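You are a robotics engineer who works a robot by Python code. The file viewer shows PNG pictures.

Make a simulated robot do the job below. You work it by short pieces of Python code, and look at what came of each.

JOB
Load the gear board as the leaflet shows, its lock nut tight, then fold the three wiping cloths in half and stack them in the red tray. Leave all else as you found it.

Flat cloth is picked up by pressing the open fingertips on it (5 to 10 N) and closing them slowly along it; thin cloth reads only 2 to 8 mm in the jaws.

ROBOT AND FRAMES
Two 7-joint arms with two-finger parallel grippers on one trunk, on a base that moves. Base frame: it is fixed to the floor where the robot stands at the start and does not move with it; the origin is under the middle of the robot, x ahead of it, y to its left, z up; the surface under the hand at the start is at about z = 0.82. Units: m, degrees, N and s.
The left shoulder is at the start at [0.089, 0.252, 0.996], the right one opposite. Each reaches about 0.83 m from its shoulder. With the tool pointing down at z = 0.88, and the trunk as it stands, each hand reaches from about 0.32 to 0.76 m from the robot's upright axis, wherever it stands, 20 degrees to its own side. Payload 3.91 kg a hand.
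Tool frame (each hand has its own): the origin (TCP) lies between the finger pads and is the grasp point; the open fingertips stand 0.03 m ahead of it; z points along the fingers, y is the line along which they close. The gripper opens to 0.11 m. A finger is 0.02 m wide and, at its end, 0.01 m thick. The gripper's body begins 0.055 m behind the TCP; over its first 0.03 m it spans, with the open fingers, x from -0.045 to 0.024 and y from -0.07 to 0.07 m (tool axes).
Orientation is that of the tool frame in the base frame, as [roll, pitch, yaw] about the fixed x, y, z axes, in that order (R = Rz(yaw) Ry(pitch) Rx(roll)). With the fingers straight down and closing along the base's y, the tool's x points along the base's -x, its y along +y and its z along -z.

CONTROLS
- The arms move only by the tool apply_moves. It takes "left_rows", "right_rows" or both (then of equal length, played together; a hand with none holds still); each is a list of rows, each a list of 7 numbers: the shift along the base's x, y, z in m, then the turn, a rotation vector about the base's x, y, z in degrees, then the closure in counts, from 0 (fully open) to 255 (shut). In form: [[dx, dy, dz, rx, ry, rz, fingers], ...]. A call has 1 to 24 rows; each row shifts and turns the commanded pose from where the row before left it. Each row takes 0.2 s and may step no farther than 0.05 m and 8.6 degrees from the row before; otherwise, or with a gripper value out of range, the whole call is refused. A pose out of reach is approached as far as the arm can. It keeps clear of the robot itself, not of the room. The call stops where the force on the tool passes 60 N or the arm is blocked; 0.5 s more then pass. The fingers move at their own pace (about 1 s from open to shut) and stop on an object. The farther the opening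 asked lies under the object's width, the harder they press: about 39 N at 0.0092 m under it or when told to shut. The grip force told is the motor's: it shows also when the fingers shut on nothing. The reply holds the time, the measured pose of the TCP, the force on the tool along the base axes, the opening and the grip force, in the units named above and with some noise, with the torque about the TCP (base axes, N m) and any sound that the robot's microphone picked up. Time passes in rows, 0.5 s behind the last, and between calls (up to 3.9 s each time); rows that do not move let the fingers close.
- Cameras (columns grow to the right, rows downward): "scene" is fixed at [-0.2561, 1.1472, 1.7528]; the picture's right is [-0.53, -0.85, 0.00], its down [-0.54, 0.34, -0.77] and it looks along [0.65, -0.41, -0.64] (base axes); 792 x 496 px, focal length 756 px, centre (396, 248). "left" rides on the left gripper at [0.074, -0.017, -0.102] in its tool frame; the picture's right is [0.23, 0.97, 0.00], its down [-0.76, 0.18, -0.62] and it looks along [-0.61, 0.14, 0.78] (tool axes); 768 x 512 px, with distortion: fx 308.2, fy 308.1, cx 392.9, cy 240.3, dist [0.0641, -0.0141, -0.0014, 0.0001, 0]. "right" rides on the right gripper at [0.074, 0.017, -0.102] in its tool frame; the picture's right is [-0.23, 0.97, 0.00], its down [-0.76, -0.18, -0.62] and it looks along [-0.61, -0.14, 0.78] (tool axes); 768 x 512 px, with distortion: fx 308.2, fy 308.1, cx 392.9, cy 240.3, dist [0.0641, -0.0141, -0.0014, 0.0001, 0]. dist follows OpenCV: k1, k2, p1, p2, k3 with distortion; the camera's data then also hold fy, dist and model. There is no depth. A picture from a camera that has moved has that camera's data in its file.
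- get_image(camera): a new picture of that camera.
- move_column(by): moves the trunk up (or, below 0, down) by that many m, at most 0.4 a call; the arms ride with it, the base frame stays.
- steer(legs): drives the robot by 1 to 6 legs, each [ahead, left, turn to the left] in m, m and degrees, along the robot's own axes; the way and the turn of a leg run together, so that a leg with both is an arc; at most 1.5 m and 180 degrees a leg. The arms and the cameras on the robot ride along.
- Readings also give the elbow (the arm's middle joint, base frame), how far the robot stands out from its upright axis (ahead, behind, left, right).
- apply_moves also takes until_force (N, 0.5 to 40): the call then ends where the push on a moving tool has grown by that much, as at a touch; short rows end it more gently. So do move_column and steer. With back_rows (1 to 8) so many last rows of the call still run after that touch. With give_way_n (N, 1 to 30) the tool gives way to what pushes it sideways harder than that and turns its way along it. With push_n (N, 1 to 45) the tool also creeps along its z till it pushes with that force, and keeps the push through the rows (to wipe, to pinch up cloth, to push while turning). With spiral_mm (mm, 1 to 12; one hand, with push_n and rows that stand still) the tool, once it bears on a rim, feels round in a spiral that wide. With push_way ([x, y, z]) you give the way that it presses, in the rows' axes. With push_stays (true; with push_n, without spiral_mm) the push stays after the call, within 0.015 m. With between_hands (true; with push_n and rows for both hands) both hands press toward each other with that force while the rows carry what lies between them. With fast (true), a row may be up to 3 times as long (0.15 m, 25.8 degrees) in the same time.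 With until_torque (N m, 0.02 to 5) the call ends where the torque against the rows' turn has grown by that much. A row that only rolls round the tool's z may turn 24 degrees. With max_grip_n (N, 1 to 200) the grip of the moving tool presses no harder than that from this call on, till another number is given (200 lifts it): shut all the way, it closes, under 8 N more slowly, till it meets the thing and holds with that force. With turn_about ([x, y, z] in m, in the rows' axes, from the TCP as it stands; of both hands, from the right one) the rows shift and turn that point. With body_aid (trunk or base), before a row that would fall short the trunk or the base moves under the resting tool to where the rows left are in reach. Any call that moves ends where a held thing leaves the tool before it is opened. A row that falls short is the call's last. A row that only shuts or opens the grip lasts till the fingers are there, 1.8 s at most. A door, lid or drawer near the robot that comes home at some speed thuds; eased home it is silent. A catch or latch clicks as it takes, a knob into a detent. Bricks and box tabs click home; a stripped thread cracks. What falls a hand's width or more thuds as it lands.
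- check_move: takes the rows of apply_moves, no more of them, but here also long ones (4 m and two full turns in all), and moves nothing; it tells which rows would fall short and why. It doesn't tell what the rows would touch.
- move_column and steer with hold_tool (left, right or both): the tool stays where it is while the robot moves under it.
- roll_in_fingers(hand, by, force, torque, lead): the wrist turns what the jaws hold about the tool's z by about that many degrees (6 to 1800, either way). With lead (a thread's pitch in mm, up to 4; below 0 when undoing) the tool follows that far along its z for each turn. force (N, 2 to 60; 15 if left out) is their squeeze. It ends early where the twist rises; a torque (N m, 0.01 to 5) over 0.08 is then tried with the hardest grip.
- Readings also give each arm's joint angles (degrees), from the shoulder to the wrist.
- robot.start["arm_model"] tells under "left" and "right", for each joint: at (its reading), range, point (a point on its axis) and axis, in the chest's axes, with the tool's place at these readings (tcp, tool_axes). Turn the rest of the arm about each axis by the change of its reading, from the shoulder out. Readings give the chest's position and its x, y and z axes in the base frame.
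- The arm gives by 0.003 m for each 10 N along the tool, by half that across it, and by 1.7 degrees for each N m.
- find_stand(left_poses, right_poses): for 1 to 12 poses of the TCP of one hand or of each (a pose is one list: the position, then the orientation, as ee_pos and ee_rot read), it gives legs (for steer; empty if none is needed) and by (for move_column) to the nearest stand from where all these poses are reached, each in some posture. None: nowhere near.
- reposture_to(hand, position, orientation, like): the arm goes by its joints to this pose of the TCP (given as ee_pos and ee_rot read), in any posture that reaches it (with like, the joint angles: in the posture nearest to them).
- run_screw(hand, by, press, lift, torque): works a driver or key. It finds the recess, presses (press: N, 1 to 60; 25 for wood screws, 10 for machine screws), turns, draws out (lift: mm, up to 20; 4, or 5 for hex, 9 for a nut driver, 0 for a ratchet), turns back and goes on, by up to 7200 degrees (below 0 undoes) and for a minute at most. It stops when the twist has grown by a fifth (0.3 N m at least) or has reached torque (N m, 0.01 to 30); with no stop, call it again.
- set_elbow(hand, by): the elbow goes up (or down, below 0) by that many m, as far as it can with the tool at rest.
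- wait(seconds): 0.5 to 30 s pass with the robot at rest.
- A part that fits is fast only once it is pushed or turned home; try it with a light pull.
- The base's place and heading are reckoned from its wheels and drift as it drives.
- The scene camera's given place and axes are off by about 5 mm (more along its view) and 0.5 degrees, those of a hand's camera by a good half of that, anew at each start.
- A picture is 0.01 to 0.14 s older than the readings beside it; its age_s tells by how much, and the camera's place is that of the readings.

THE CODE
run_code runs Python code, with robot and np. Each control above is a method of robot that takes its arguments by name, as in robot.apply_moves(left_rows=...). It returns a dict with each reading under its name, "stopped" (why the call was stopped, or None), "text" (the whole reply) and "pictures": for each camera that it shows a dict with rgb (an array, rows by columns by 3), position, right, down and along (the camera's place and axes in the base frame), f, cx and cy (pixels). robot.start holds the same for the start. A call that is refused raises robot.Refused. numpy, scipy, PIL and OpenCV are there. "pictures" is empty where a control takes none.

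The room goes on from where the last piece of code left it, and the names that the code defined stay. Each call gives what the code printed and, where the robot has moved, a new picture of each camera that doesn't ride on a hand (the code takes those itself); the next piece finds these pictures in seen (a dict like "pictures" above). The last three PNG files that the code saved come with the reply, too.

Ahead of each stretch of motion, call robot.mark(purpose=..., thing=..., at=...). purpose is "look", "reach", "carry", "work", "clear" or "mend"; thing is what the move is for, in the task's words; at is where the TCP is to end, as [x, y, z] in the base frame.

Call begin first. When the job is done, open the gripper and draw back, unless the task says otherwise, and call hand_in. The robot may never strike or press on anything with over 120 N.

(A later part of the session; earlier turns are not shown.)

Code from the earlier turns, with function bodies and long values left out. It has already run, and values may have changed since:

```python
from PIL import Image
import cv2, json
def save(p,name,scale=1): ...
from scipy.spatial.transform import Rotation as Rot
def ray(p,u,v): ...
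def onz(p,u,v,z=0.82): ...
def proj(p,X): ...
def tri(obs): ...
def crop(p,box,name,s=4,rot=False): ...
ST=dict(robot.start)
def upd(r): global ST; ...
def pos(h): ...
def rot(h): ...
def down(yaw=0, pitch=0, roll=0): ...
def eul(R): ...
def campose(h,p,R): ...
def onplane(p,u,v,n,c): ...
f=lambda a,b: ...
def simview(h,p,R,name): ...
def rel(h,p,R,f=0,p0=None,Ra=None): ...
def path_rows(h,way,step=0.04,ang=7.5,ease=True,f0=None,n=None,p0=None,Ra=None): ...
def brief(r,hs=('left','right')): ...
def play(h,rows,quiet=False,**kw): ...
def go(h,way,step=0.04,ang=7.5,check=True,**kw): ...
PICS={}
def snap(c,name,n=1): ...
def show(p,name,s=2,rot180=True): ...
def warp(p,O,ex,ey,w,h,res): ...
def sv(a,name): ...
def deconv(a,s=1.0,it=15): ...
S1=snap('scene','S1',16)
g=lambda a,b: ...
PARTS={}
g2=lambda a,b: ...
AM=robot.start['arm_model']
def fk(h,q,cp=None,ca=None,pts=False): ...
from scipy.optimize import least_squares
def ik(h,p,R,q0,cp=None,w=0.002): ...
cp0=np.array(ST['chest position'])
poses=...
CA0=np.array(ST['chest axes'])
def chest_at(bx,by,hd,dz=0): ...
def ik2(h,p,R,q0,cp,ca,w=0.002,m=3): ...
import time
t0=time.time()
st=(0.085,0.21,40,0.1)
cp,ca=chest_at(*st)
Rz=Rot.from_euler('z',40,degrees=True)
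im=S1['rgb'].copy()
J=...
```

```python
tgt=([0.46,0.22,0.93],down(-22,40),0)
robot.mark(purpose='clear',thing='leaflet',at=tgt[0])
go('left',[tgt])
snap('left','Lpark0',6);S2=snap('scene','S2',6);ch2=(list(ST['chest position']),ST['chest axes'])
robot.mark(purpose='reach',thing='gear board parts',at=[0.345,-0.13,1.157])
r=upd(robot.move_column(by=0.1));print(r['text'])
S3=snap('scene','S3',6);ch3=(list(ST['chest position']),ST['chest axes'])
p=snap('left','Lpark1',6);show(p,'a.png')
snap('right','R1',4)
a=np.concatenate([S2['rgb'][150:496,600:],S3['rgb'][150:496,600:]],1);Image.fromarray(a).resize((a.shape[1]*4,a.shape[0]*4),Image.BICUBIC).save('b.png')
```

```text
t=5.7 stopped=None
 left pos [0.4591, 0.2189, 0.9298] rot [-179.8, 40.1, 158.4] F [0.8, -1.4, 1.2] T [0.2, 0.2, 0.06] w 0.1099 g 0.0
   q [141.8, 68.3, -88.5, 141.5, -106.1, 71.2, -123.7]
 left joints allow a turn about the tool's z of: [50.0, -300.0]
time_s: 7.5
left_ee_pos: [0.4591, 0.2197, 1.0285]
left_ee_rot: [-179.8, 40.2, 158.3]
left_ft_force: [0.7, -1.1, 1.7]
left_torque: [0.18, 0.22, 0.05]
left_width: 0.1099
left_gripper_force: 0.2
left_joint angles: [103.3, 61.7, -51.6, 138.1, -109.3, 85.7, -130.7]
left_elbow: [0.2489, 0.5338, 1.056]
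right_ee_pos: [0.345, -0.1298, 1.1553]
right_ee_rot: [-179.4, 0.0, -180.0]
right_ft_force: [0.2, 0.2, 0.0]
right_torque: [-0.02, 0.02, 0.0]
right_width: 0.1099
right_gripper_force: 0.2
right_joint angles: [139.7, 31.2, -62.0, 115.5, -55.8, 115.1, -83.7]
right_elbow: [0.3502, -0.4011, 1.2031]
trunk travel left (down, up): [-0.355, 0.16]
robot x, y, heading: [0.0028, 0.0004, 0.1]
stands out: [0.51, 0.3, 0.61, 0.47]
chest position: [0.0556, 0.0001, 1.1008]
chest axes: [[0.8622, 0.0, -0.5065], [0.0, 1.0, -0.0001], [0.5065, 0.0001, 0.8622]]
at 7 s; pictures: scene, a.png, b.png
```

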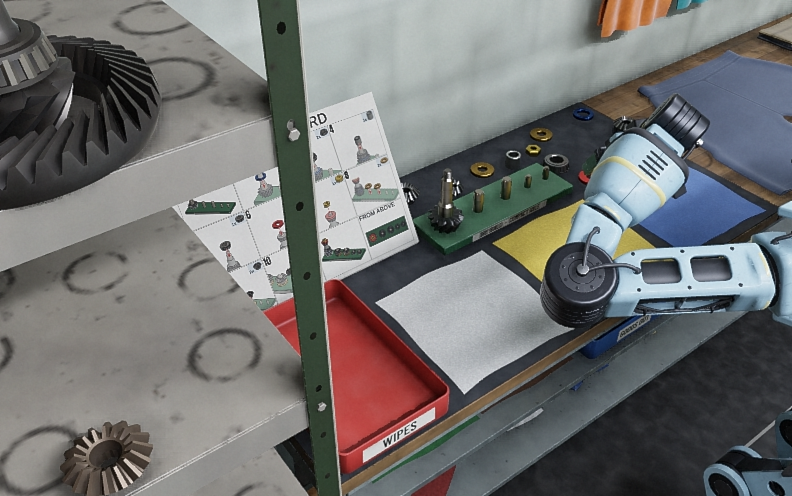

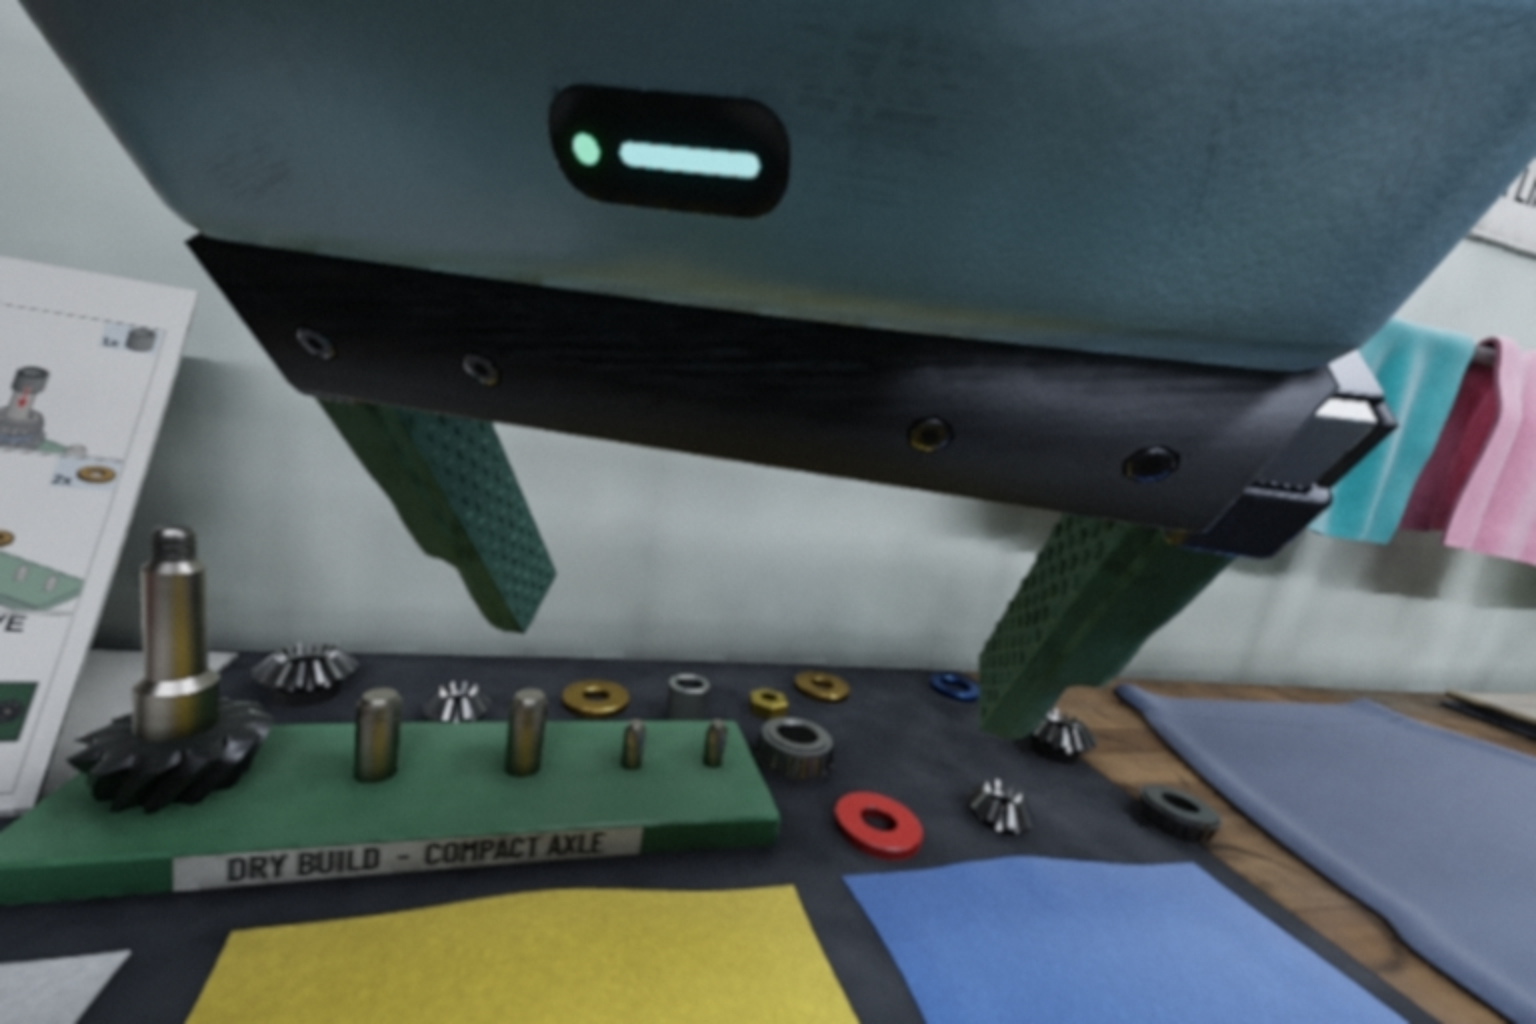

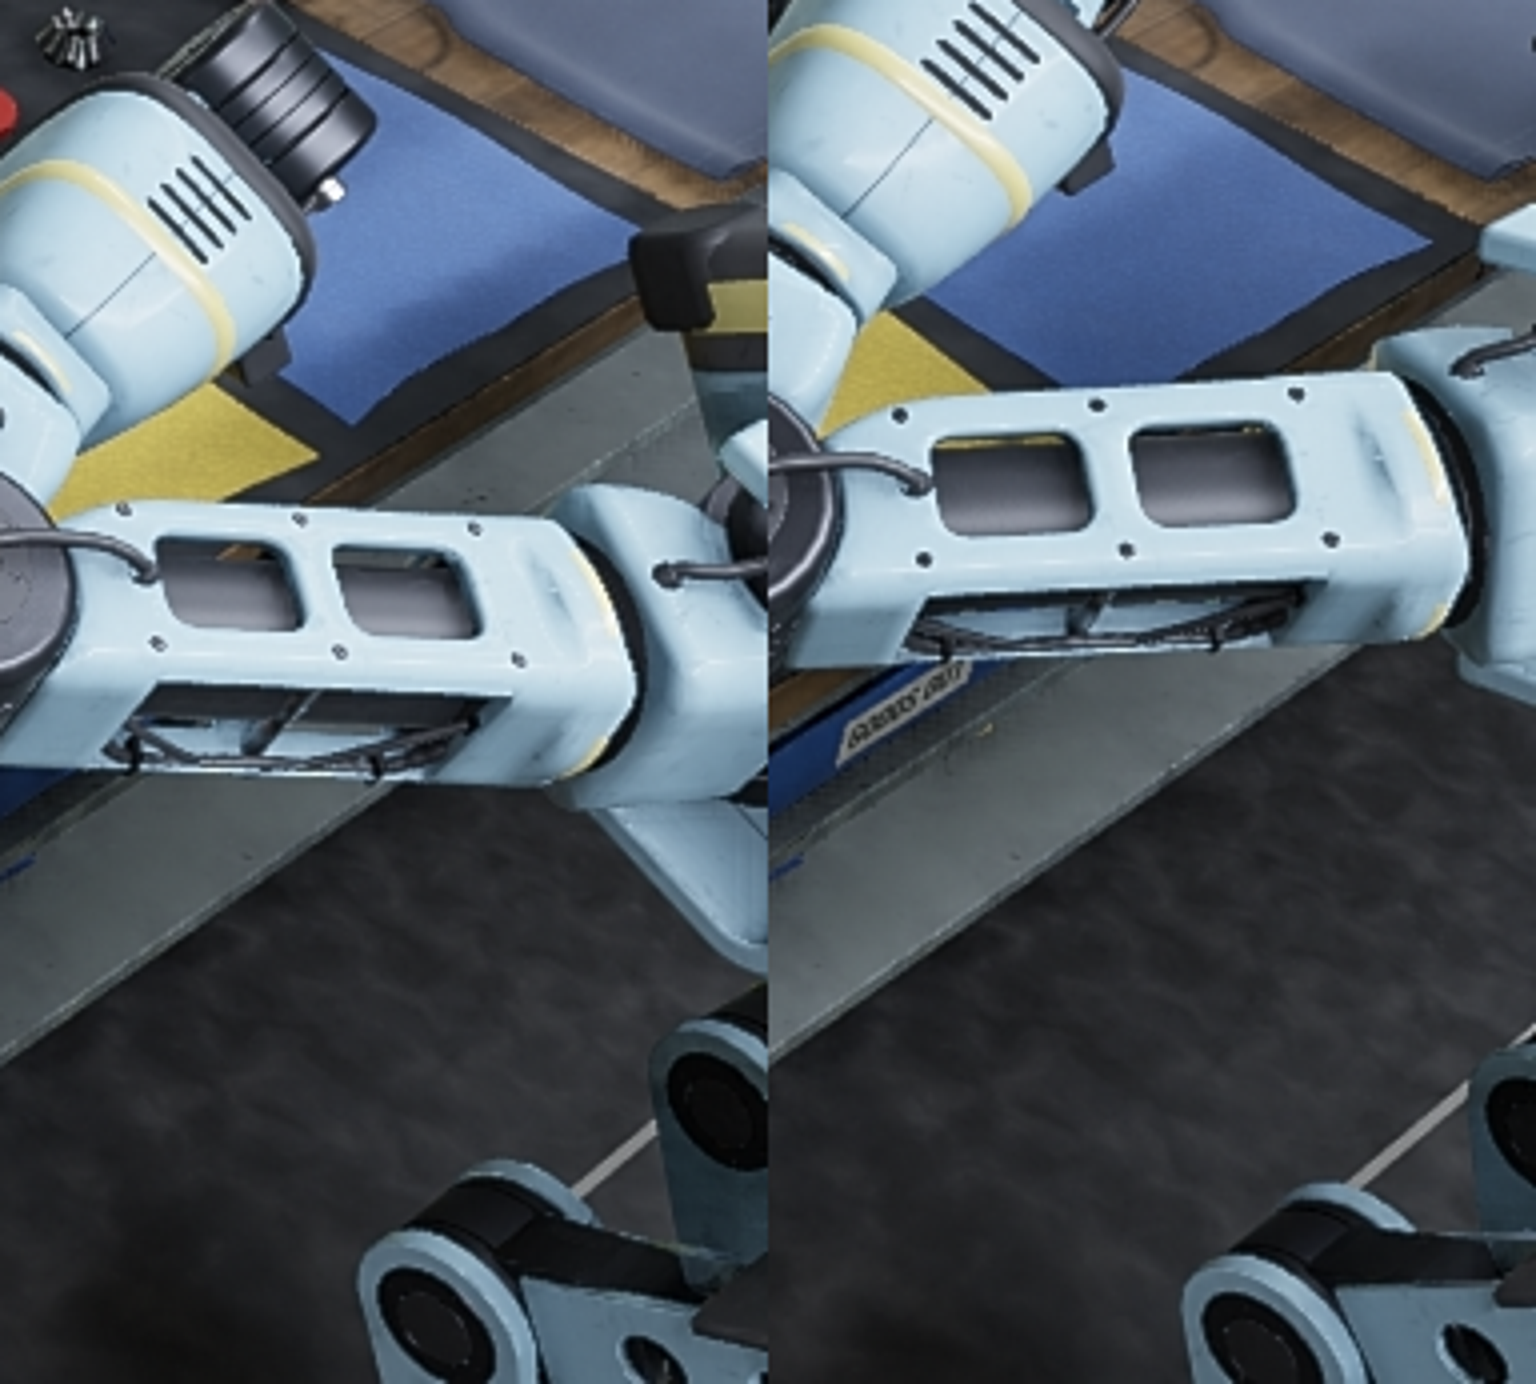

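```python
def leg_to(x,y,hd):
    bx,by,bh=ST['robot x, y, heading'];th=np.radians(hd-bh)
    d=Rot.from_euler('z',-(np.radians(bh)+th/2)).apply([x-bx,y-by,0])/np.sinc(th/2/np.pi)
    return [float(d[0]),float(d[1]),float(hd-bh)]
lg=leg_to(0.10,0.18,40);print(lg)
robot.mark(purpose='reach',thing='gear board parts',at=[0.448,0.302,1.155])
r=upd(robot.steer(legs=[lg]));print(r['text'])
p=snap('right','R2',6);show(p,'a.png');p=snap('left','Lpark2',6);show(p,'b.png')
```

```text
[0.1560166312281066, 0.1381660378662261, 39.9]
time_s: 10.1
left_ee_pos: [0.3091, 0.64, 1.0292]
left_ee_rot: [-179.8, 40.2, -161.5]
left_ft_force: [0.8, -0.8, 1.0]
left_torque: [0.05, 0.2, 0.07]
left_width: 0.1099
left_gripper_force: 0.0
left_joint angles: [103.5, 61.6, -51.7, 138.0, -109.3, 85.8, -130.7]
left_elbow: [-0.055, 0.7439, 1.0561]
right_ee_pos: [0.4469, 0.2997, 1.1564]
right_ee_rot: [-179.4, 0.1, -139.8]
right_ft_force: [-0.4, 0.1, 0.0]
right_torque: [-0.02, -0.05, 0.0]
right_width: 0.1099
right_gripper_force: 0.1
right_joint angles: [139.9, 31.1, -62.0, 115.4, -55.7, 115.2, -83.7]
right_elbow: [0.626, 0.095, 1.2031]
trunk travel left (down, up): [-0.355, 0.16]
robot x, y, heading: [0.1004, 0.1759, 40.2]
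stands out: [0.51, 0.3, 0.6, 0.47]
chest position: [0.142, 0.2117, 1.1008]
chest axes: [[0.6581, 0.5569, -0.5067], [-0.6461, 0.7632, -0.0003], [0.3866, 0.3276, 0.8621]]
at 10 s; pictures: scene, a.png, b.png
```

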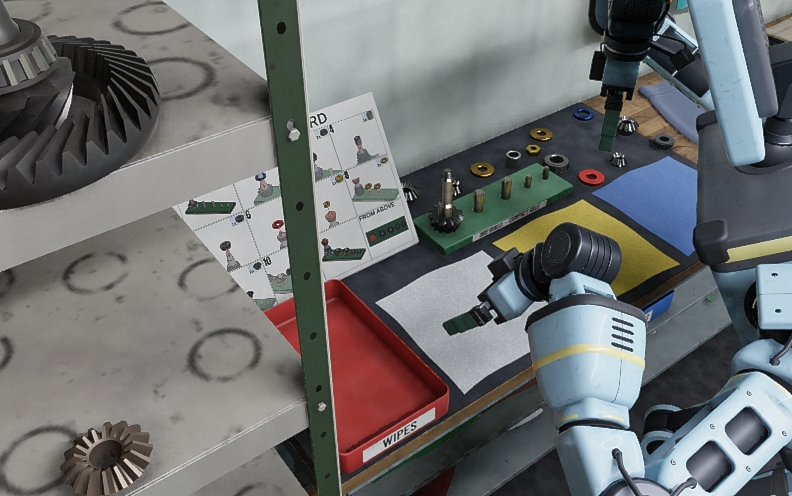

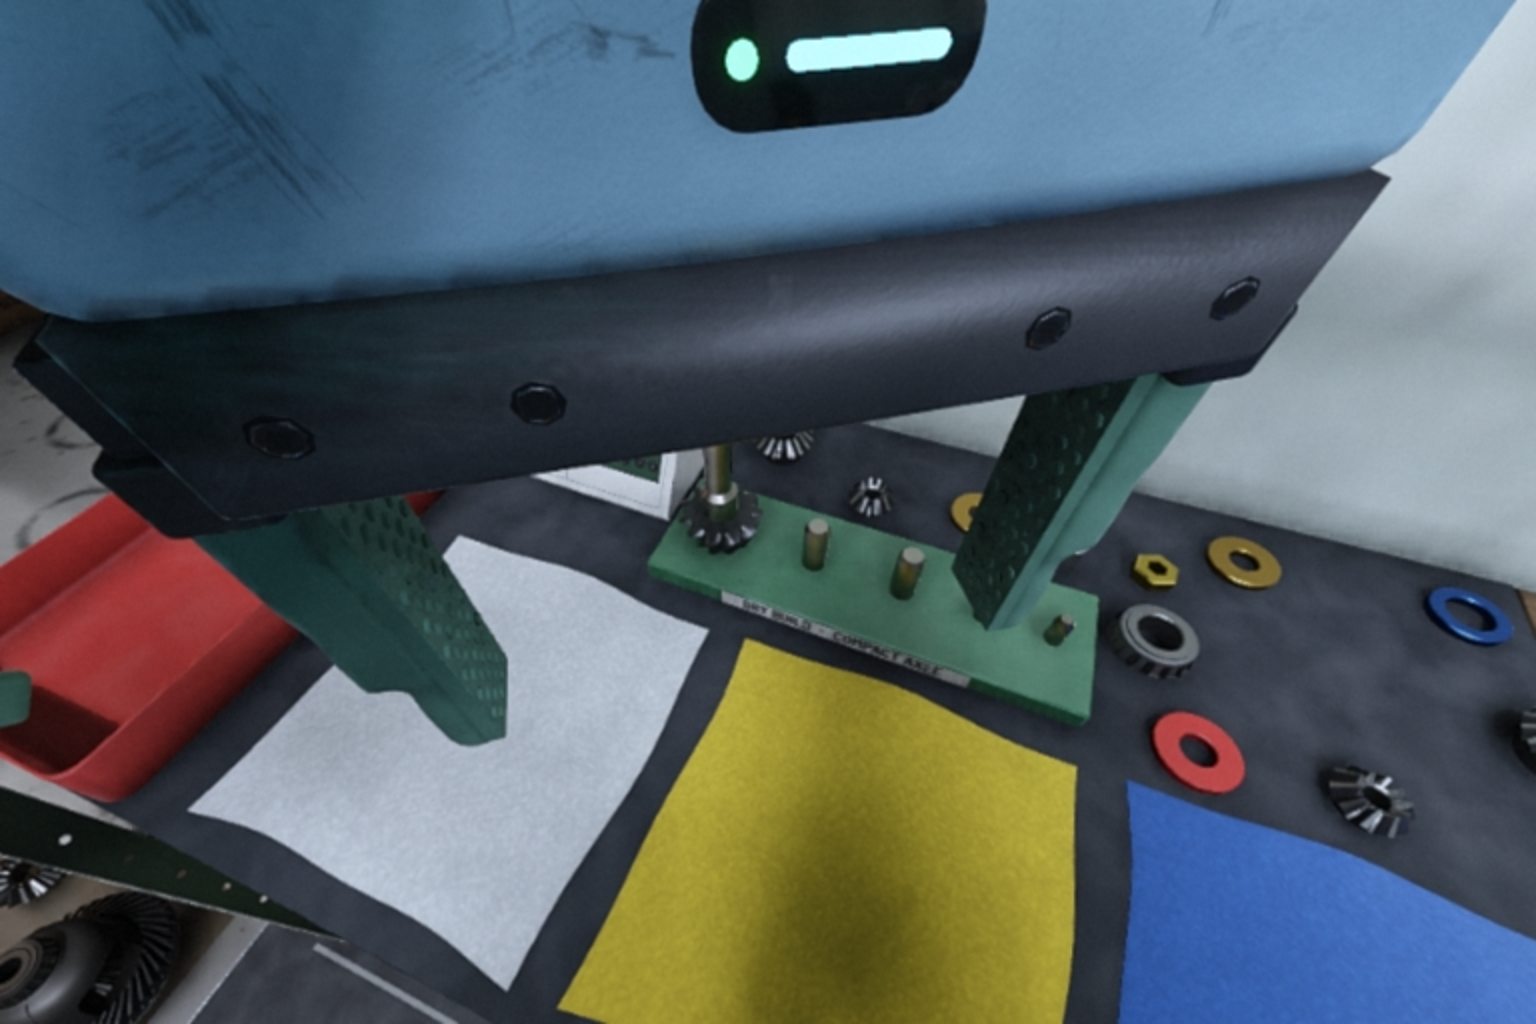

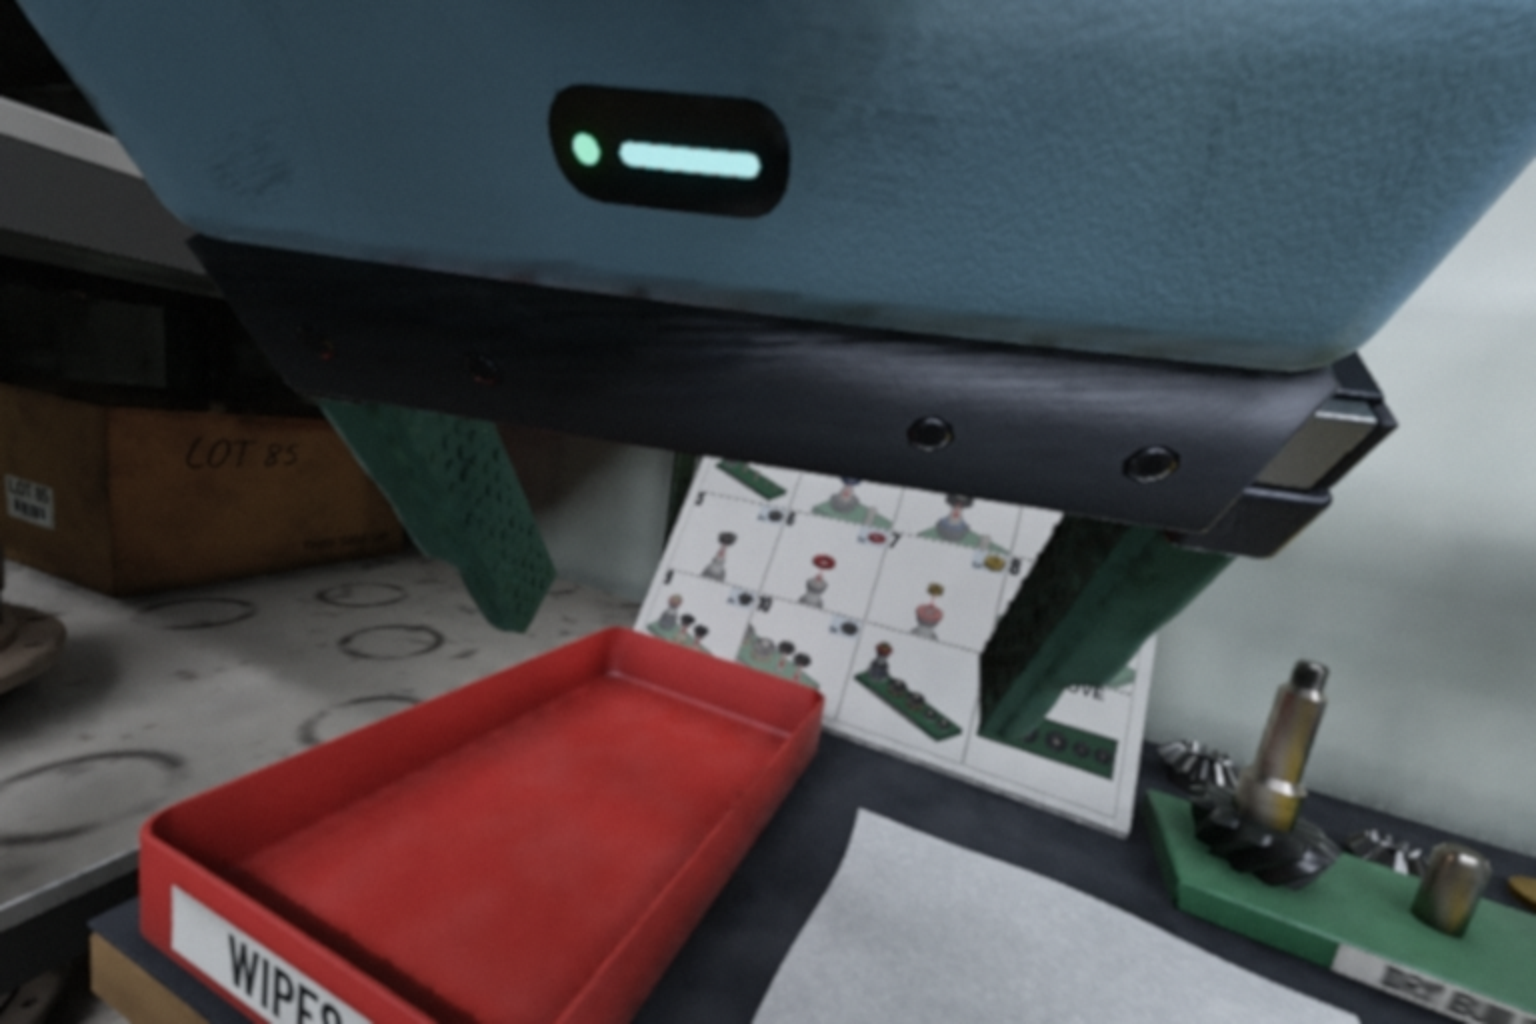

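```python
ps=[robot.get_image(camera='right') for i in range(4)]
for r in ps: p=r['pictures']['right'];print(p['position'],p['along'],p['right'],list(r.keys()))
def topview(p,c,z,size,res=0.0002,grid=0.01,name=None,gain=1.0,marks=()):
    sx,sy=(size,size) if np.isscalar(size) else size
    O=np.array([c[0]+sx/2,c[1]+sy/2,z])
    a=np.clip(warp(p,O,[0,-1,0],[-1,0,0],sy,sx,res)*gain,0,255).astype(np.uint8).copy()
    if grid:
        for x in np.arange(np.ceil((c[0]-sx/2)/grid),np.floor((c[0]+sx/2)/grid)+1)*grid:
            v=int(round((O[0]-x)/res));cv2.line(a,(0,v),(12,v),(255,255,0),1);cv2.putText(a,'%.3f'%x,(14,v+4),0,0.4,(255,255,0),1)
            for y in np.arange(np.ceil((c[1]-sy/2)/grid),np.floor((c[1]+sy/2)/grid)+1)*grid:
                u=int(round((O[1]-y)/res));cv2.circle(a,(u,v),1,(255,255,0),-1)
        for y in np.arange(np.ceil((c[1]-sy/2)/grid),np.floor((c[1]+sy/2)/grid)+1)*grid:
            u=int(round((O[1]-y)/res));cv2.line(a,(u,0),(u,12),(255,255,0),1);cv2.putText(a,'%.3f'%y,(u-18,24),0,0.35,(255,255,0),1)
    for (x,y,r_) in marks:
        cv2.circle(a,(int(round((O[1]-y)/res*16)),int(round((O[0]-x)/res*16))),int(round(r_/res*16)),(255,0,255),1,cv2.LINE_AA,4)
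    if name: sv(a,name)
    return a
topview(PICS['R2'],(0.78,0.16),0.825,(0.36,0.76),0.0005,0.04,'a.png',1.2)
topview(PICS['Lpark1'],(0.78,0.16),0.825,(0.36,0.76),0.0005,0.04,'b.png',1.2)
topview(S3,(0.78,0.16),0.825,(0.36,0.76),0.0005,0.04,'c.png',1.2)
```

```text
[0.3782 0.2662 1.2585] [ 0.5624  0.2783 -0.7787] [-0.4546  0.8907 -0.0099] ['stopped', 'text', 'taken', 'pictures']
[0.3782 0.2662 1.2585] [ 0.5624  0.2783 -0.7787] [-0.4546  0.8907 -0.0099] ['stopped', 'text', 'taken', 'pictures']
[0.3782 0.2662 1.2585] [ 0.5624  0.2783 -0.7787] [-0.4546  0.8907 -0.0099] ['stopped', 'text', 'taken', 'pictures']
[0.3782 0.2662 1.2585] [ 0.5624  0.2783 -0.7787] [-0.4546  0.8907 -0.0099] ['stopped', 'text', 'taken', 'pictures']
at 10 s; pictures: a.png, b.png, c.png
```

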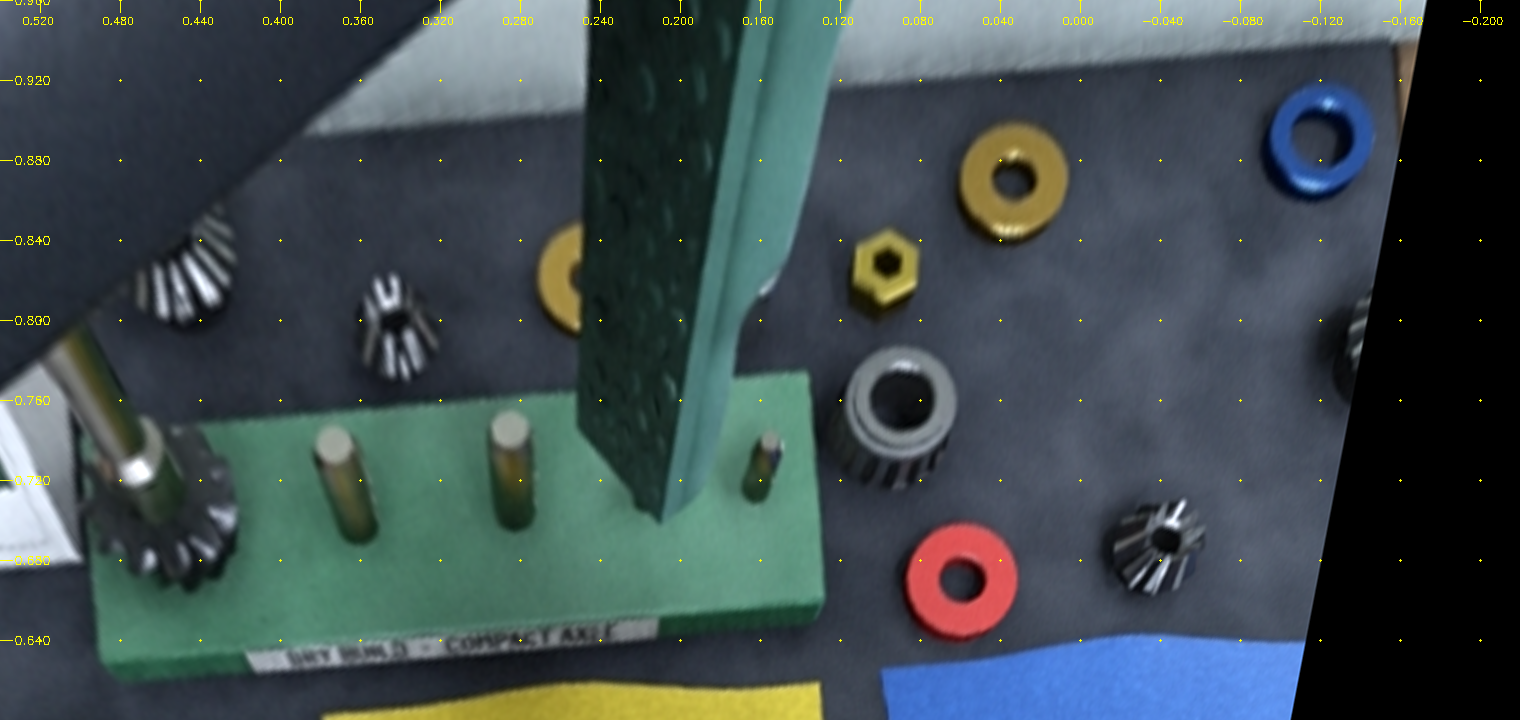

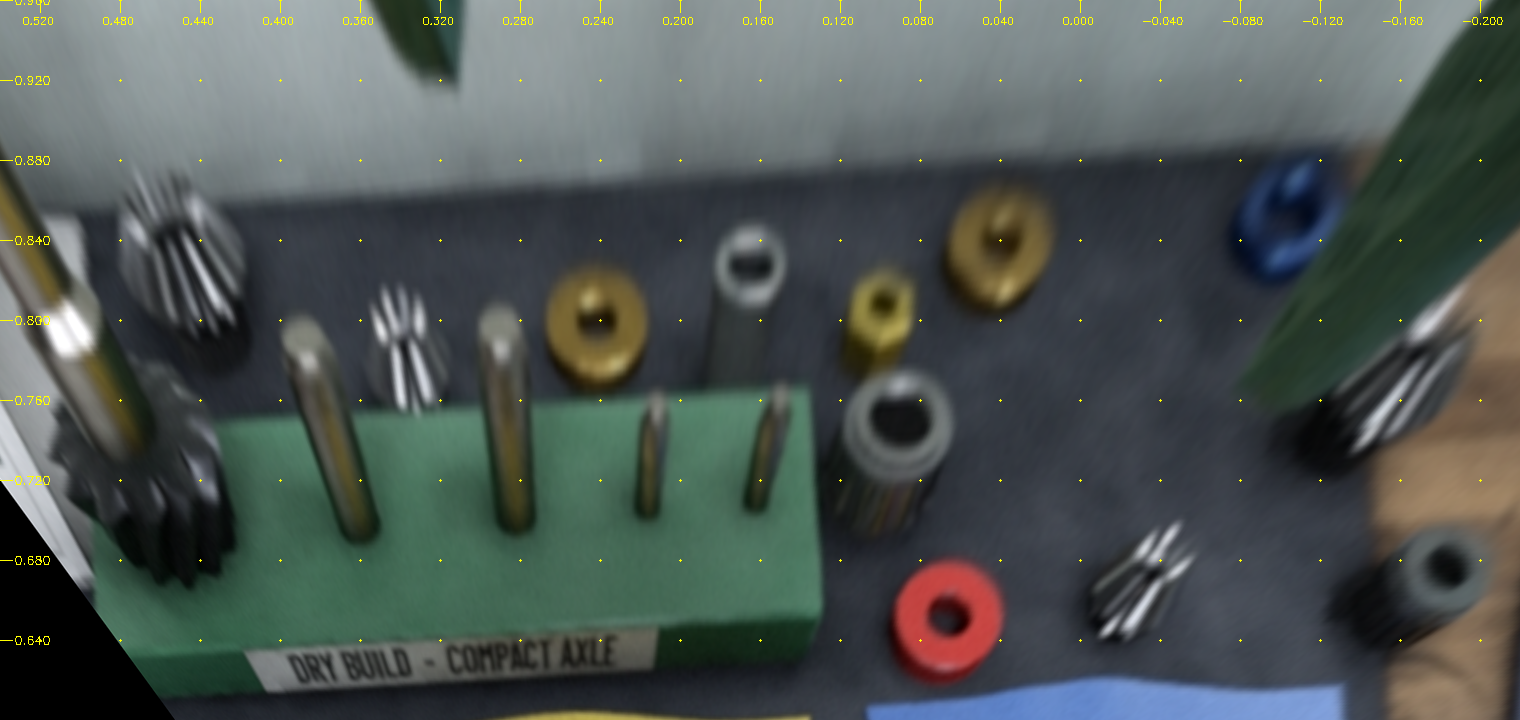

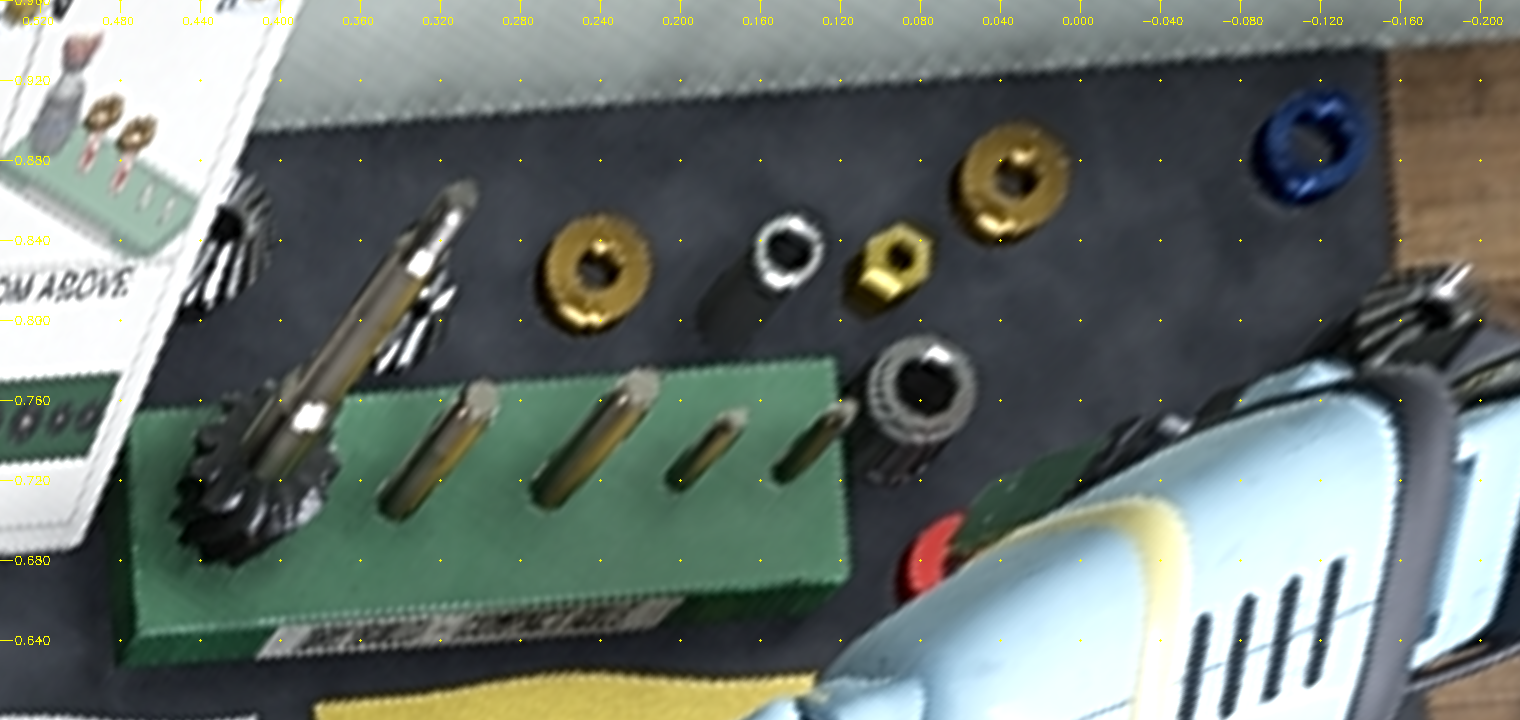

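```python
def cnt(w): return float(np.clip(round((1-w/0.11)*255),0,255))
def tcp_for(tip,R,d=0.03): return np.array(tip,float)-R.apply([0,0,d])
Rs=down(0,8)
hov=tcp_for([0.885,-0.121,0.885],Rs)
way=[([0.72,0.02,1.04],down(12,8),cnt(0.09)),(hov,Rs,cnt(0.075))]
rows=path_rows('right',way);print(len(rows),robot.check_move(right_rows=rows)['text'])
robot.mark(purpose='reach',thing='blue shim',at=list(tcp_for([0.892,-0.121,0.822],Rs)))
go('right',way)
p=snap('right','shim_h',6);show(p,'a.png')
topview(p,(0.84,-0.10),0.825,(0.24,0.3),0.00025,0.02,'b.png',1.2)
```

```text
18 every row is in reach
t=14.1 stopped=None
 right pos [0.8808, -0.122, 0.9151] rot [-179.8, 8.0, -179.8] F [-0.2, 0.3, 0.2] T [-0.04, -0.03, -0.01] w 0.0760 g 0.0
   q [117.2, 89.8, -84.4, 70.5, -93.8, 84.8, -159.2]
 right joints allow a turn about the tool's z of: [330.0, -10.0]
at 14 s; pictures: scene, a.png, b.png
```

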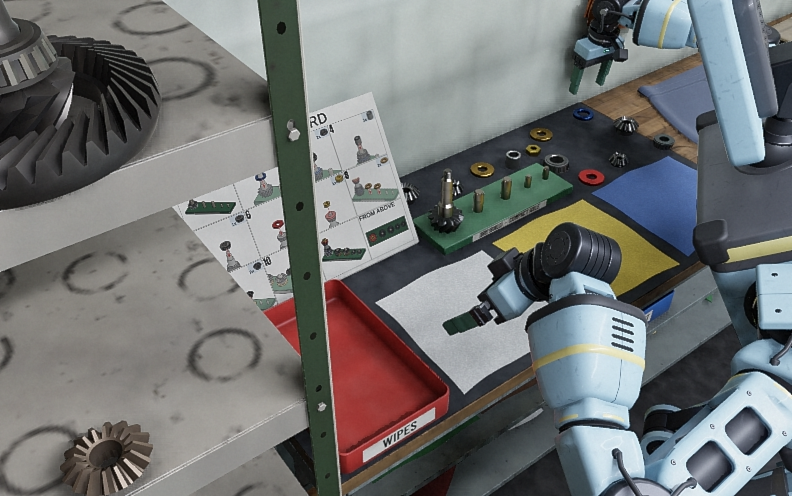

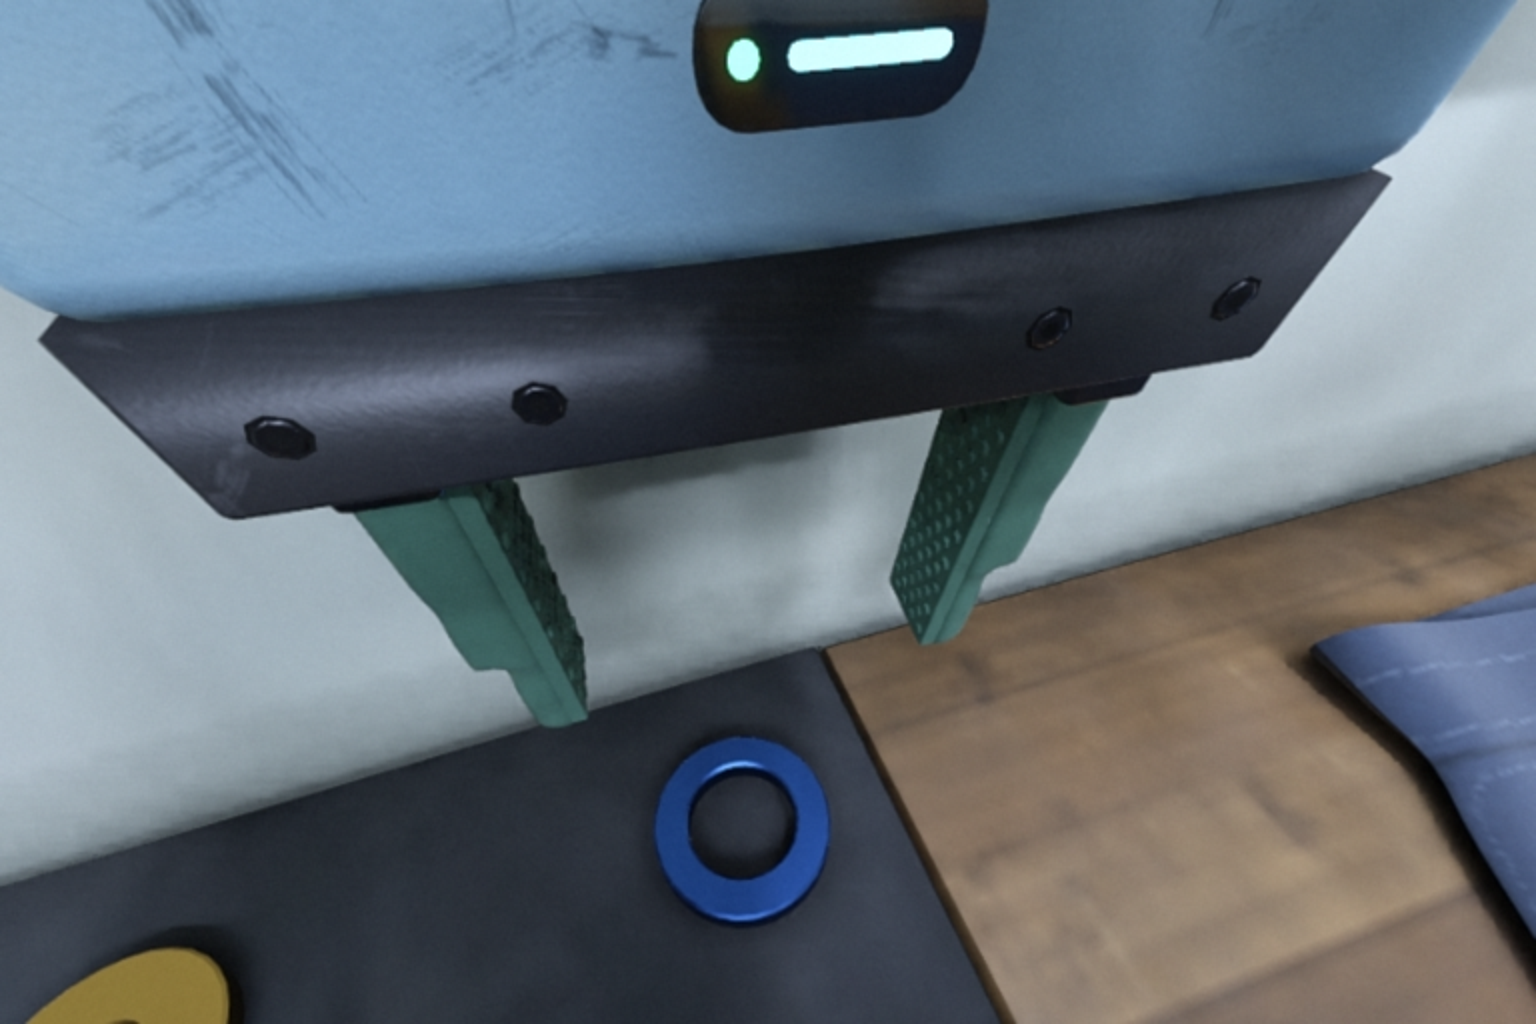

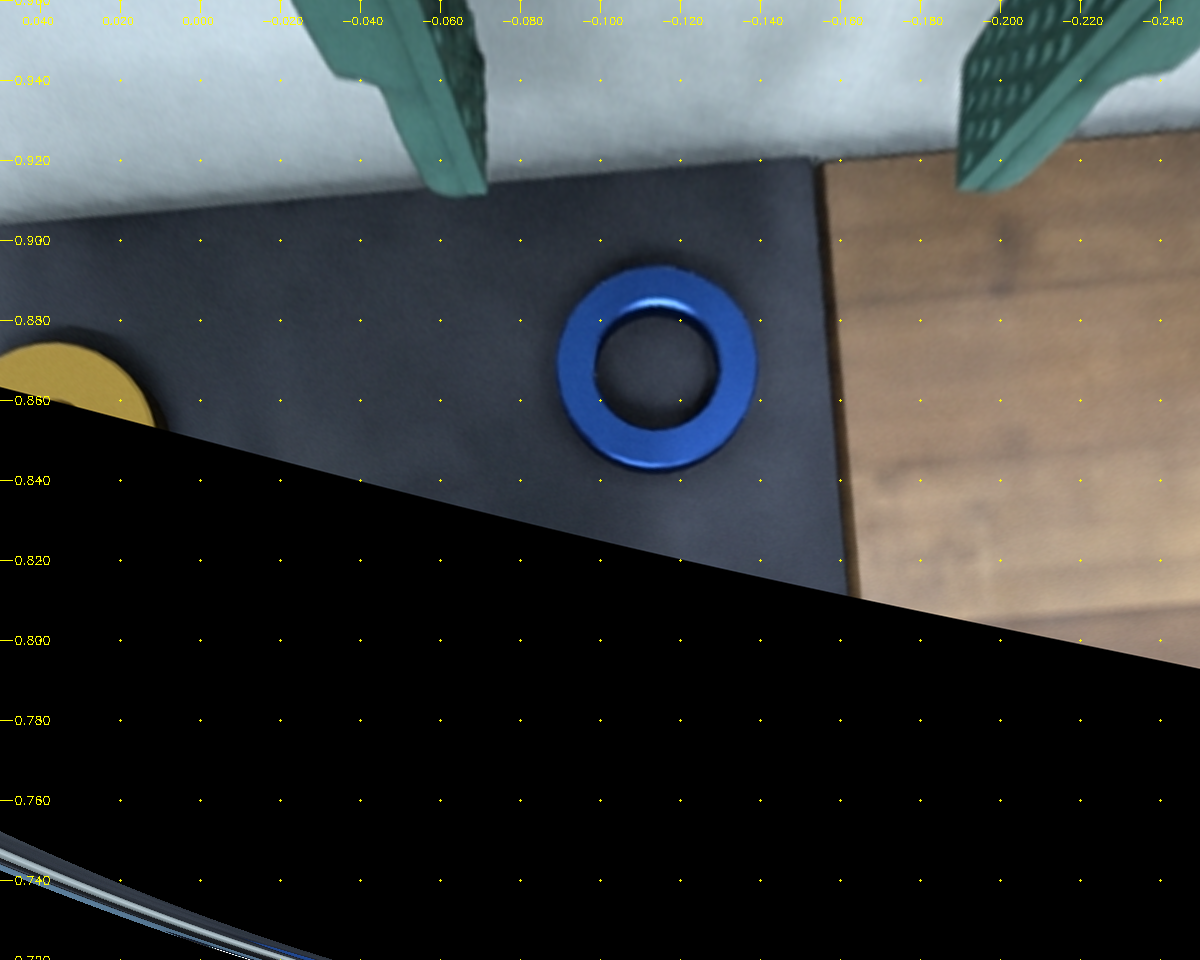

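```python
def toolpts(p,X): return p['tcp']+p['R'].apply(np.array(X,float))
def zoom(p,c,half,s,pts=None,gain=1.0,lines=()):
    a=p.get('avg',p['rgb'].astype(np.float32))
    hx,hy=(half,half) if np.isscalar(half) else half
    M=np.array([[1/s,0,c[0]-hx],[0,1/s,c[1]-hy]])
    z=cv2.warpAffine(a,M,(int(2*hx*s),int(2*hy*s)),flags=cv2.INTER_CUBIC|cv2.WARP_INVERSE_MAP)
    z=np.clip(z*gain,0,255).astype(np.uint8).copy()
    if pts is not None:
        for u,v in pts: cv2.circle(z,(int(round((u-c[0]+hx)*s*16)),int(round((v-c[1]+hy)*s*16))),24,(255,0,0),-1,cv2.LINE_AA,4)
    for L,col in lines:
        q=((np.array(L)-[c[0]-hx,c[1]-hy])*s*16).round().astype(np.int32);cv2.polylines(z,[q],False,col,1,cv2.LINE_AA,4)
    return z
out=[]
for nm,w in [('shim_h',0.076),('R2',0.1099)]:
    p=PICS[nm];row=[]
    for sy in (-1,1):
        uv=proj(p,toolpts(p,[[0.01,sy*w/2,0.03],[-0.01,sy*w/2,0.03],[0.01,sy*w/2,0.0],[0.01,sy*(w/2+0.01),0.03]]));c=uv[:2].mean(0).round();print(nm,sy,uv.round(1).tolist(),c)
        row.append(zoom(p,c,35,10,uv,1.3))
    out.append(np.concatenate(row,1))
sv(np.concatenate(out,0),'a.png')
```

```text
shim_h -1 [[311.3, 190.8], [326.3, 223.6], [296.3, 227.4], [291.9, 194.8]] [319. 207.]
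shim_h 1 [[469.6, 156.5], [472.6, 194.5], [485.1, 189.8], [492.6, 151.3]] [471. 176.]
R2 -1 [[278.4, 197.2], [295.8, 229.1], [257.4, 234.4], [259.4, 201.0]] [287. 213.]
R2 1 [[509.0, 147.4], [508.6, 187.1], [533.0, 179.8], [533.2, 141.9]] [509. 167.]
at 14 s; pictures: a.png
```

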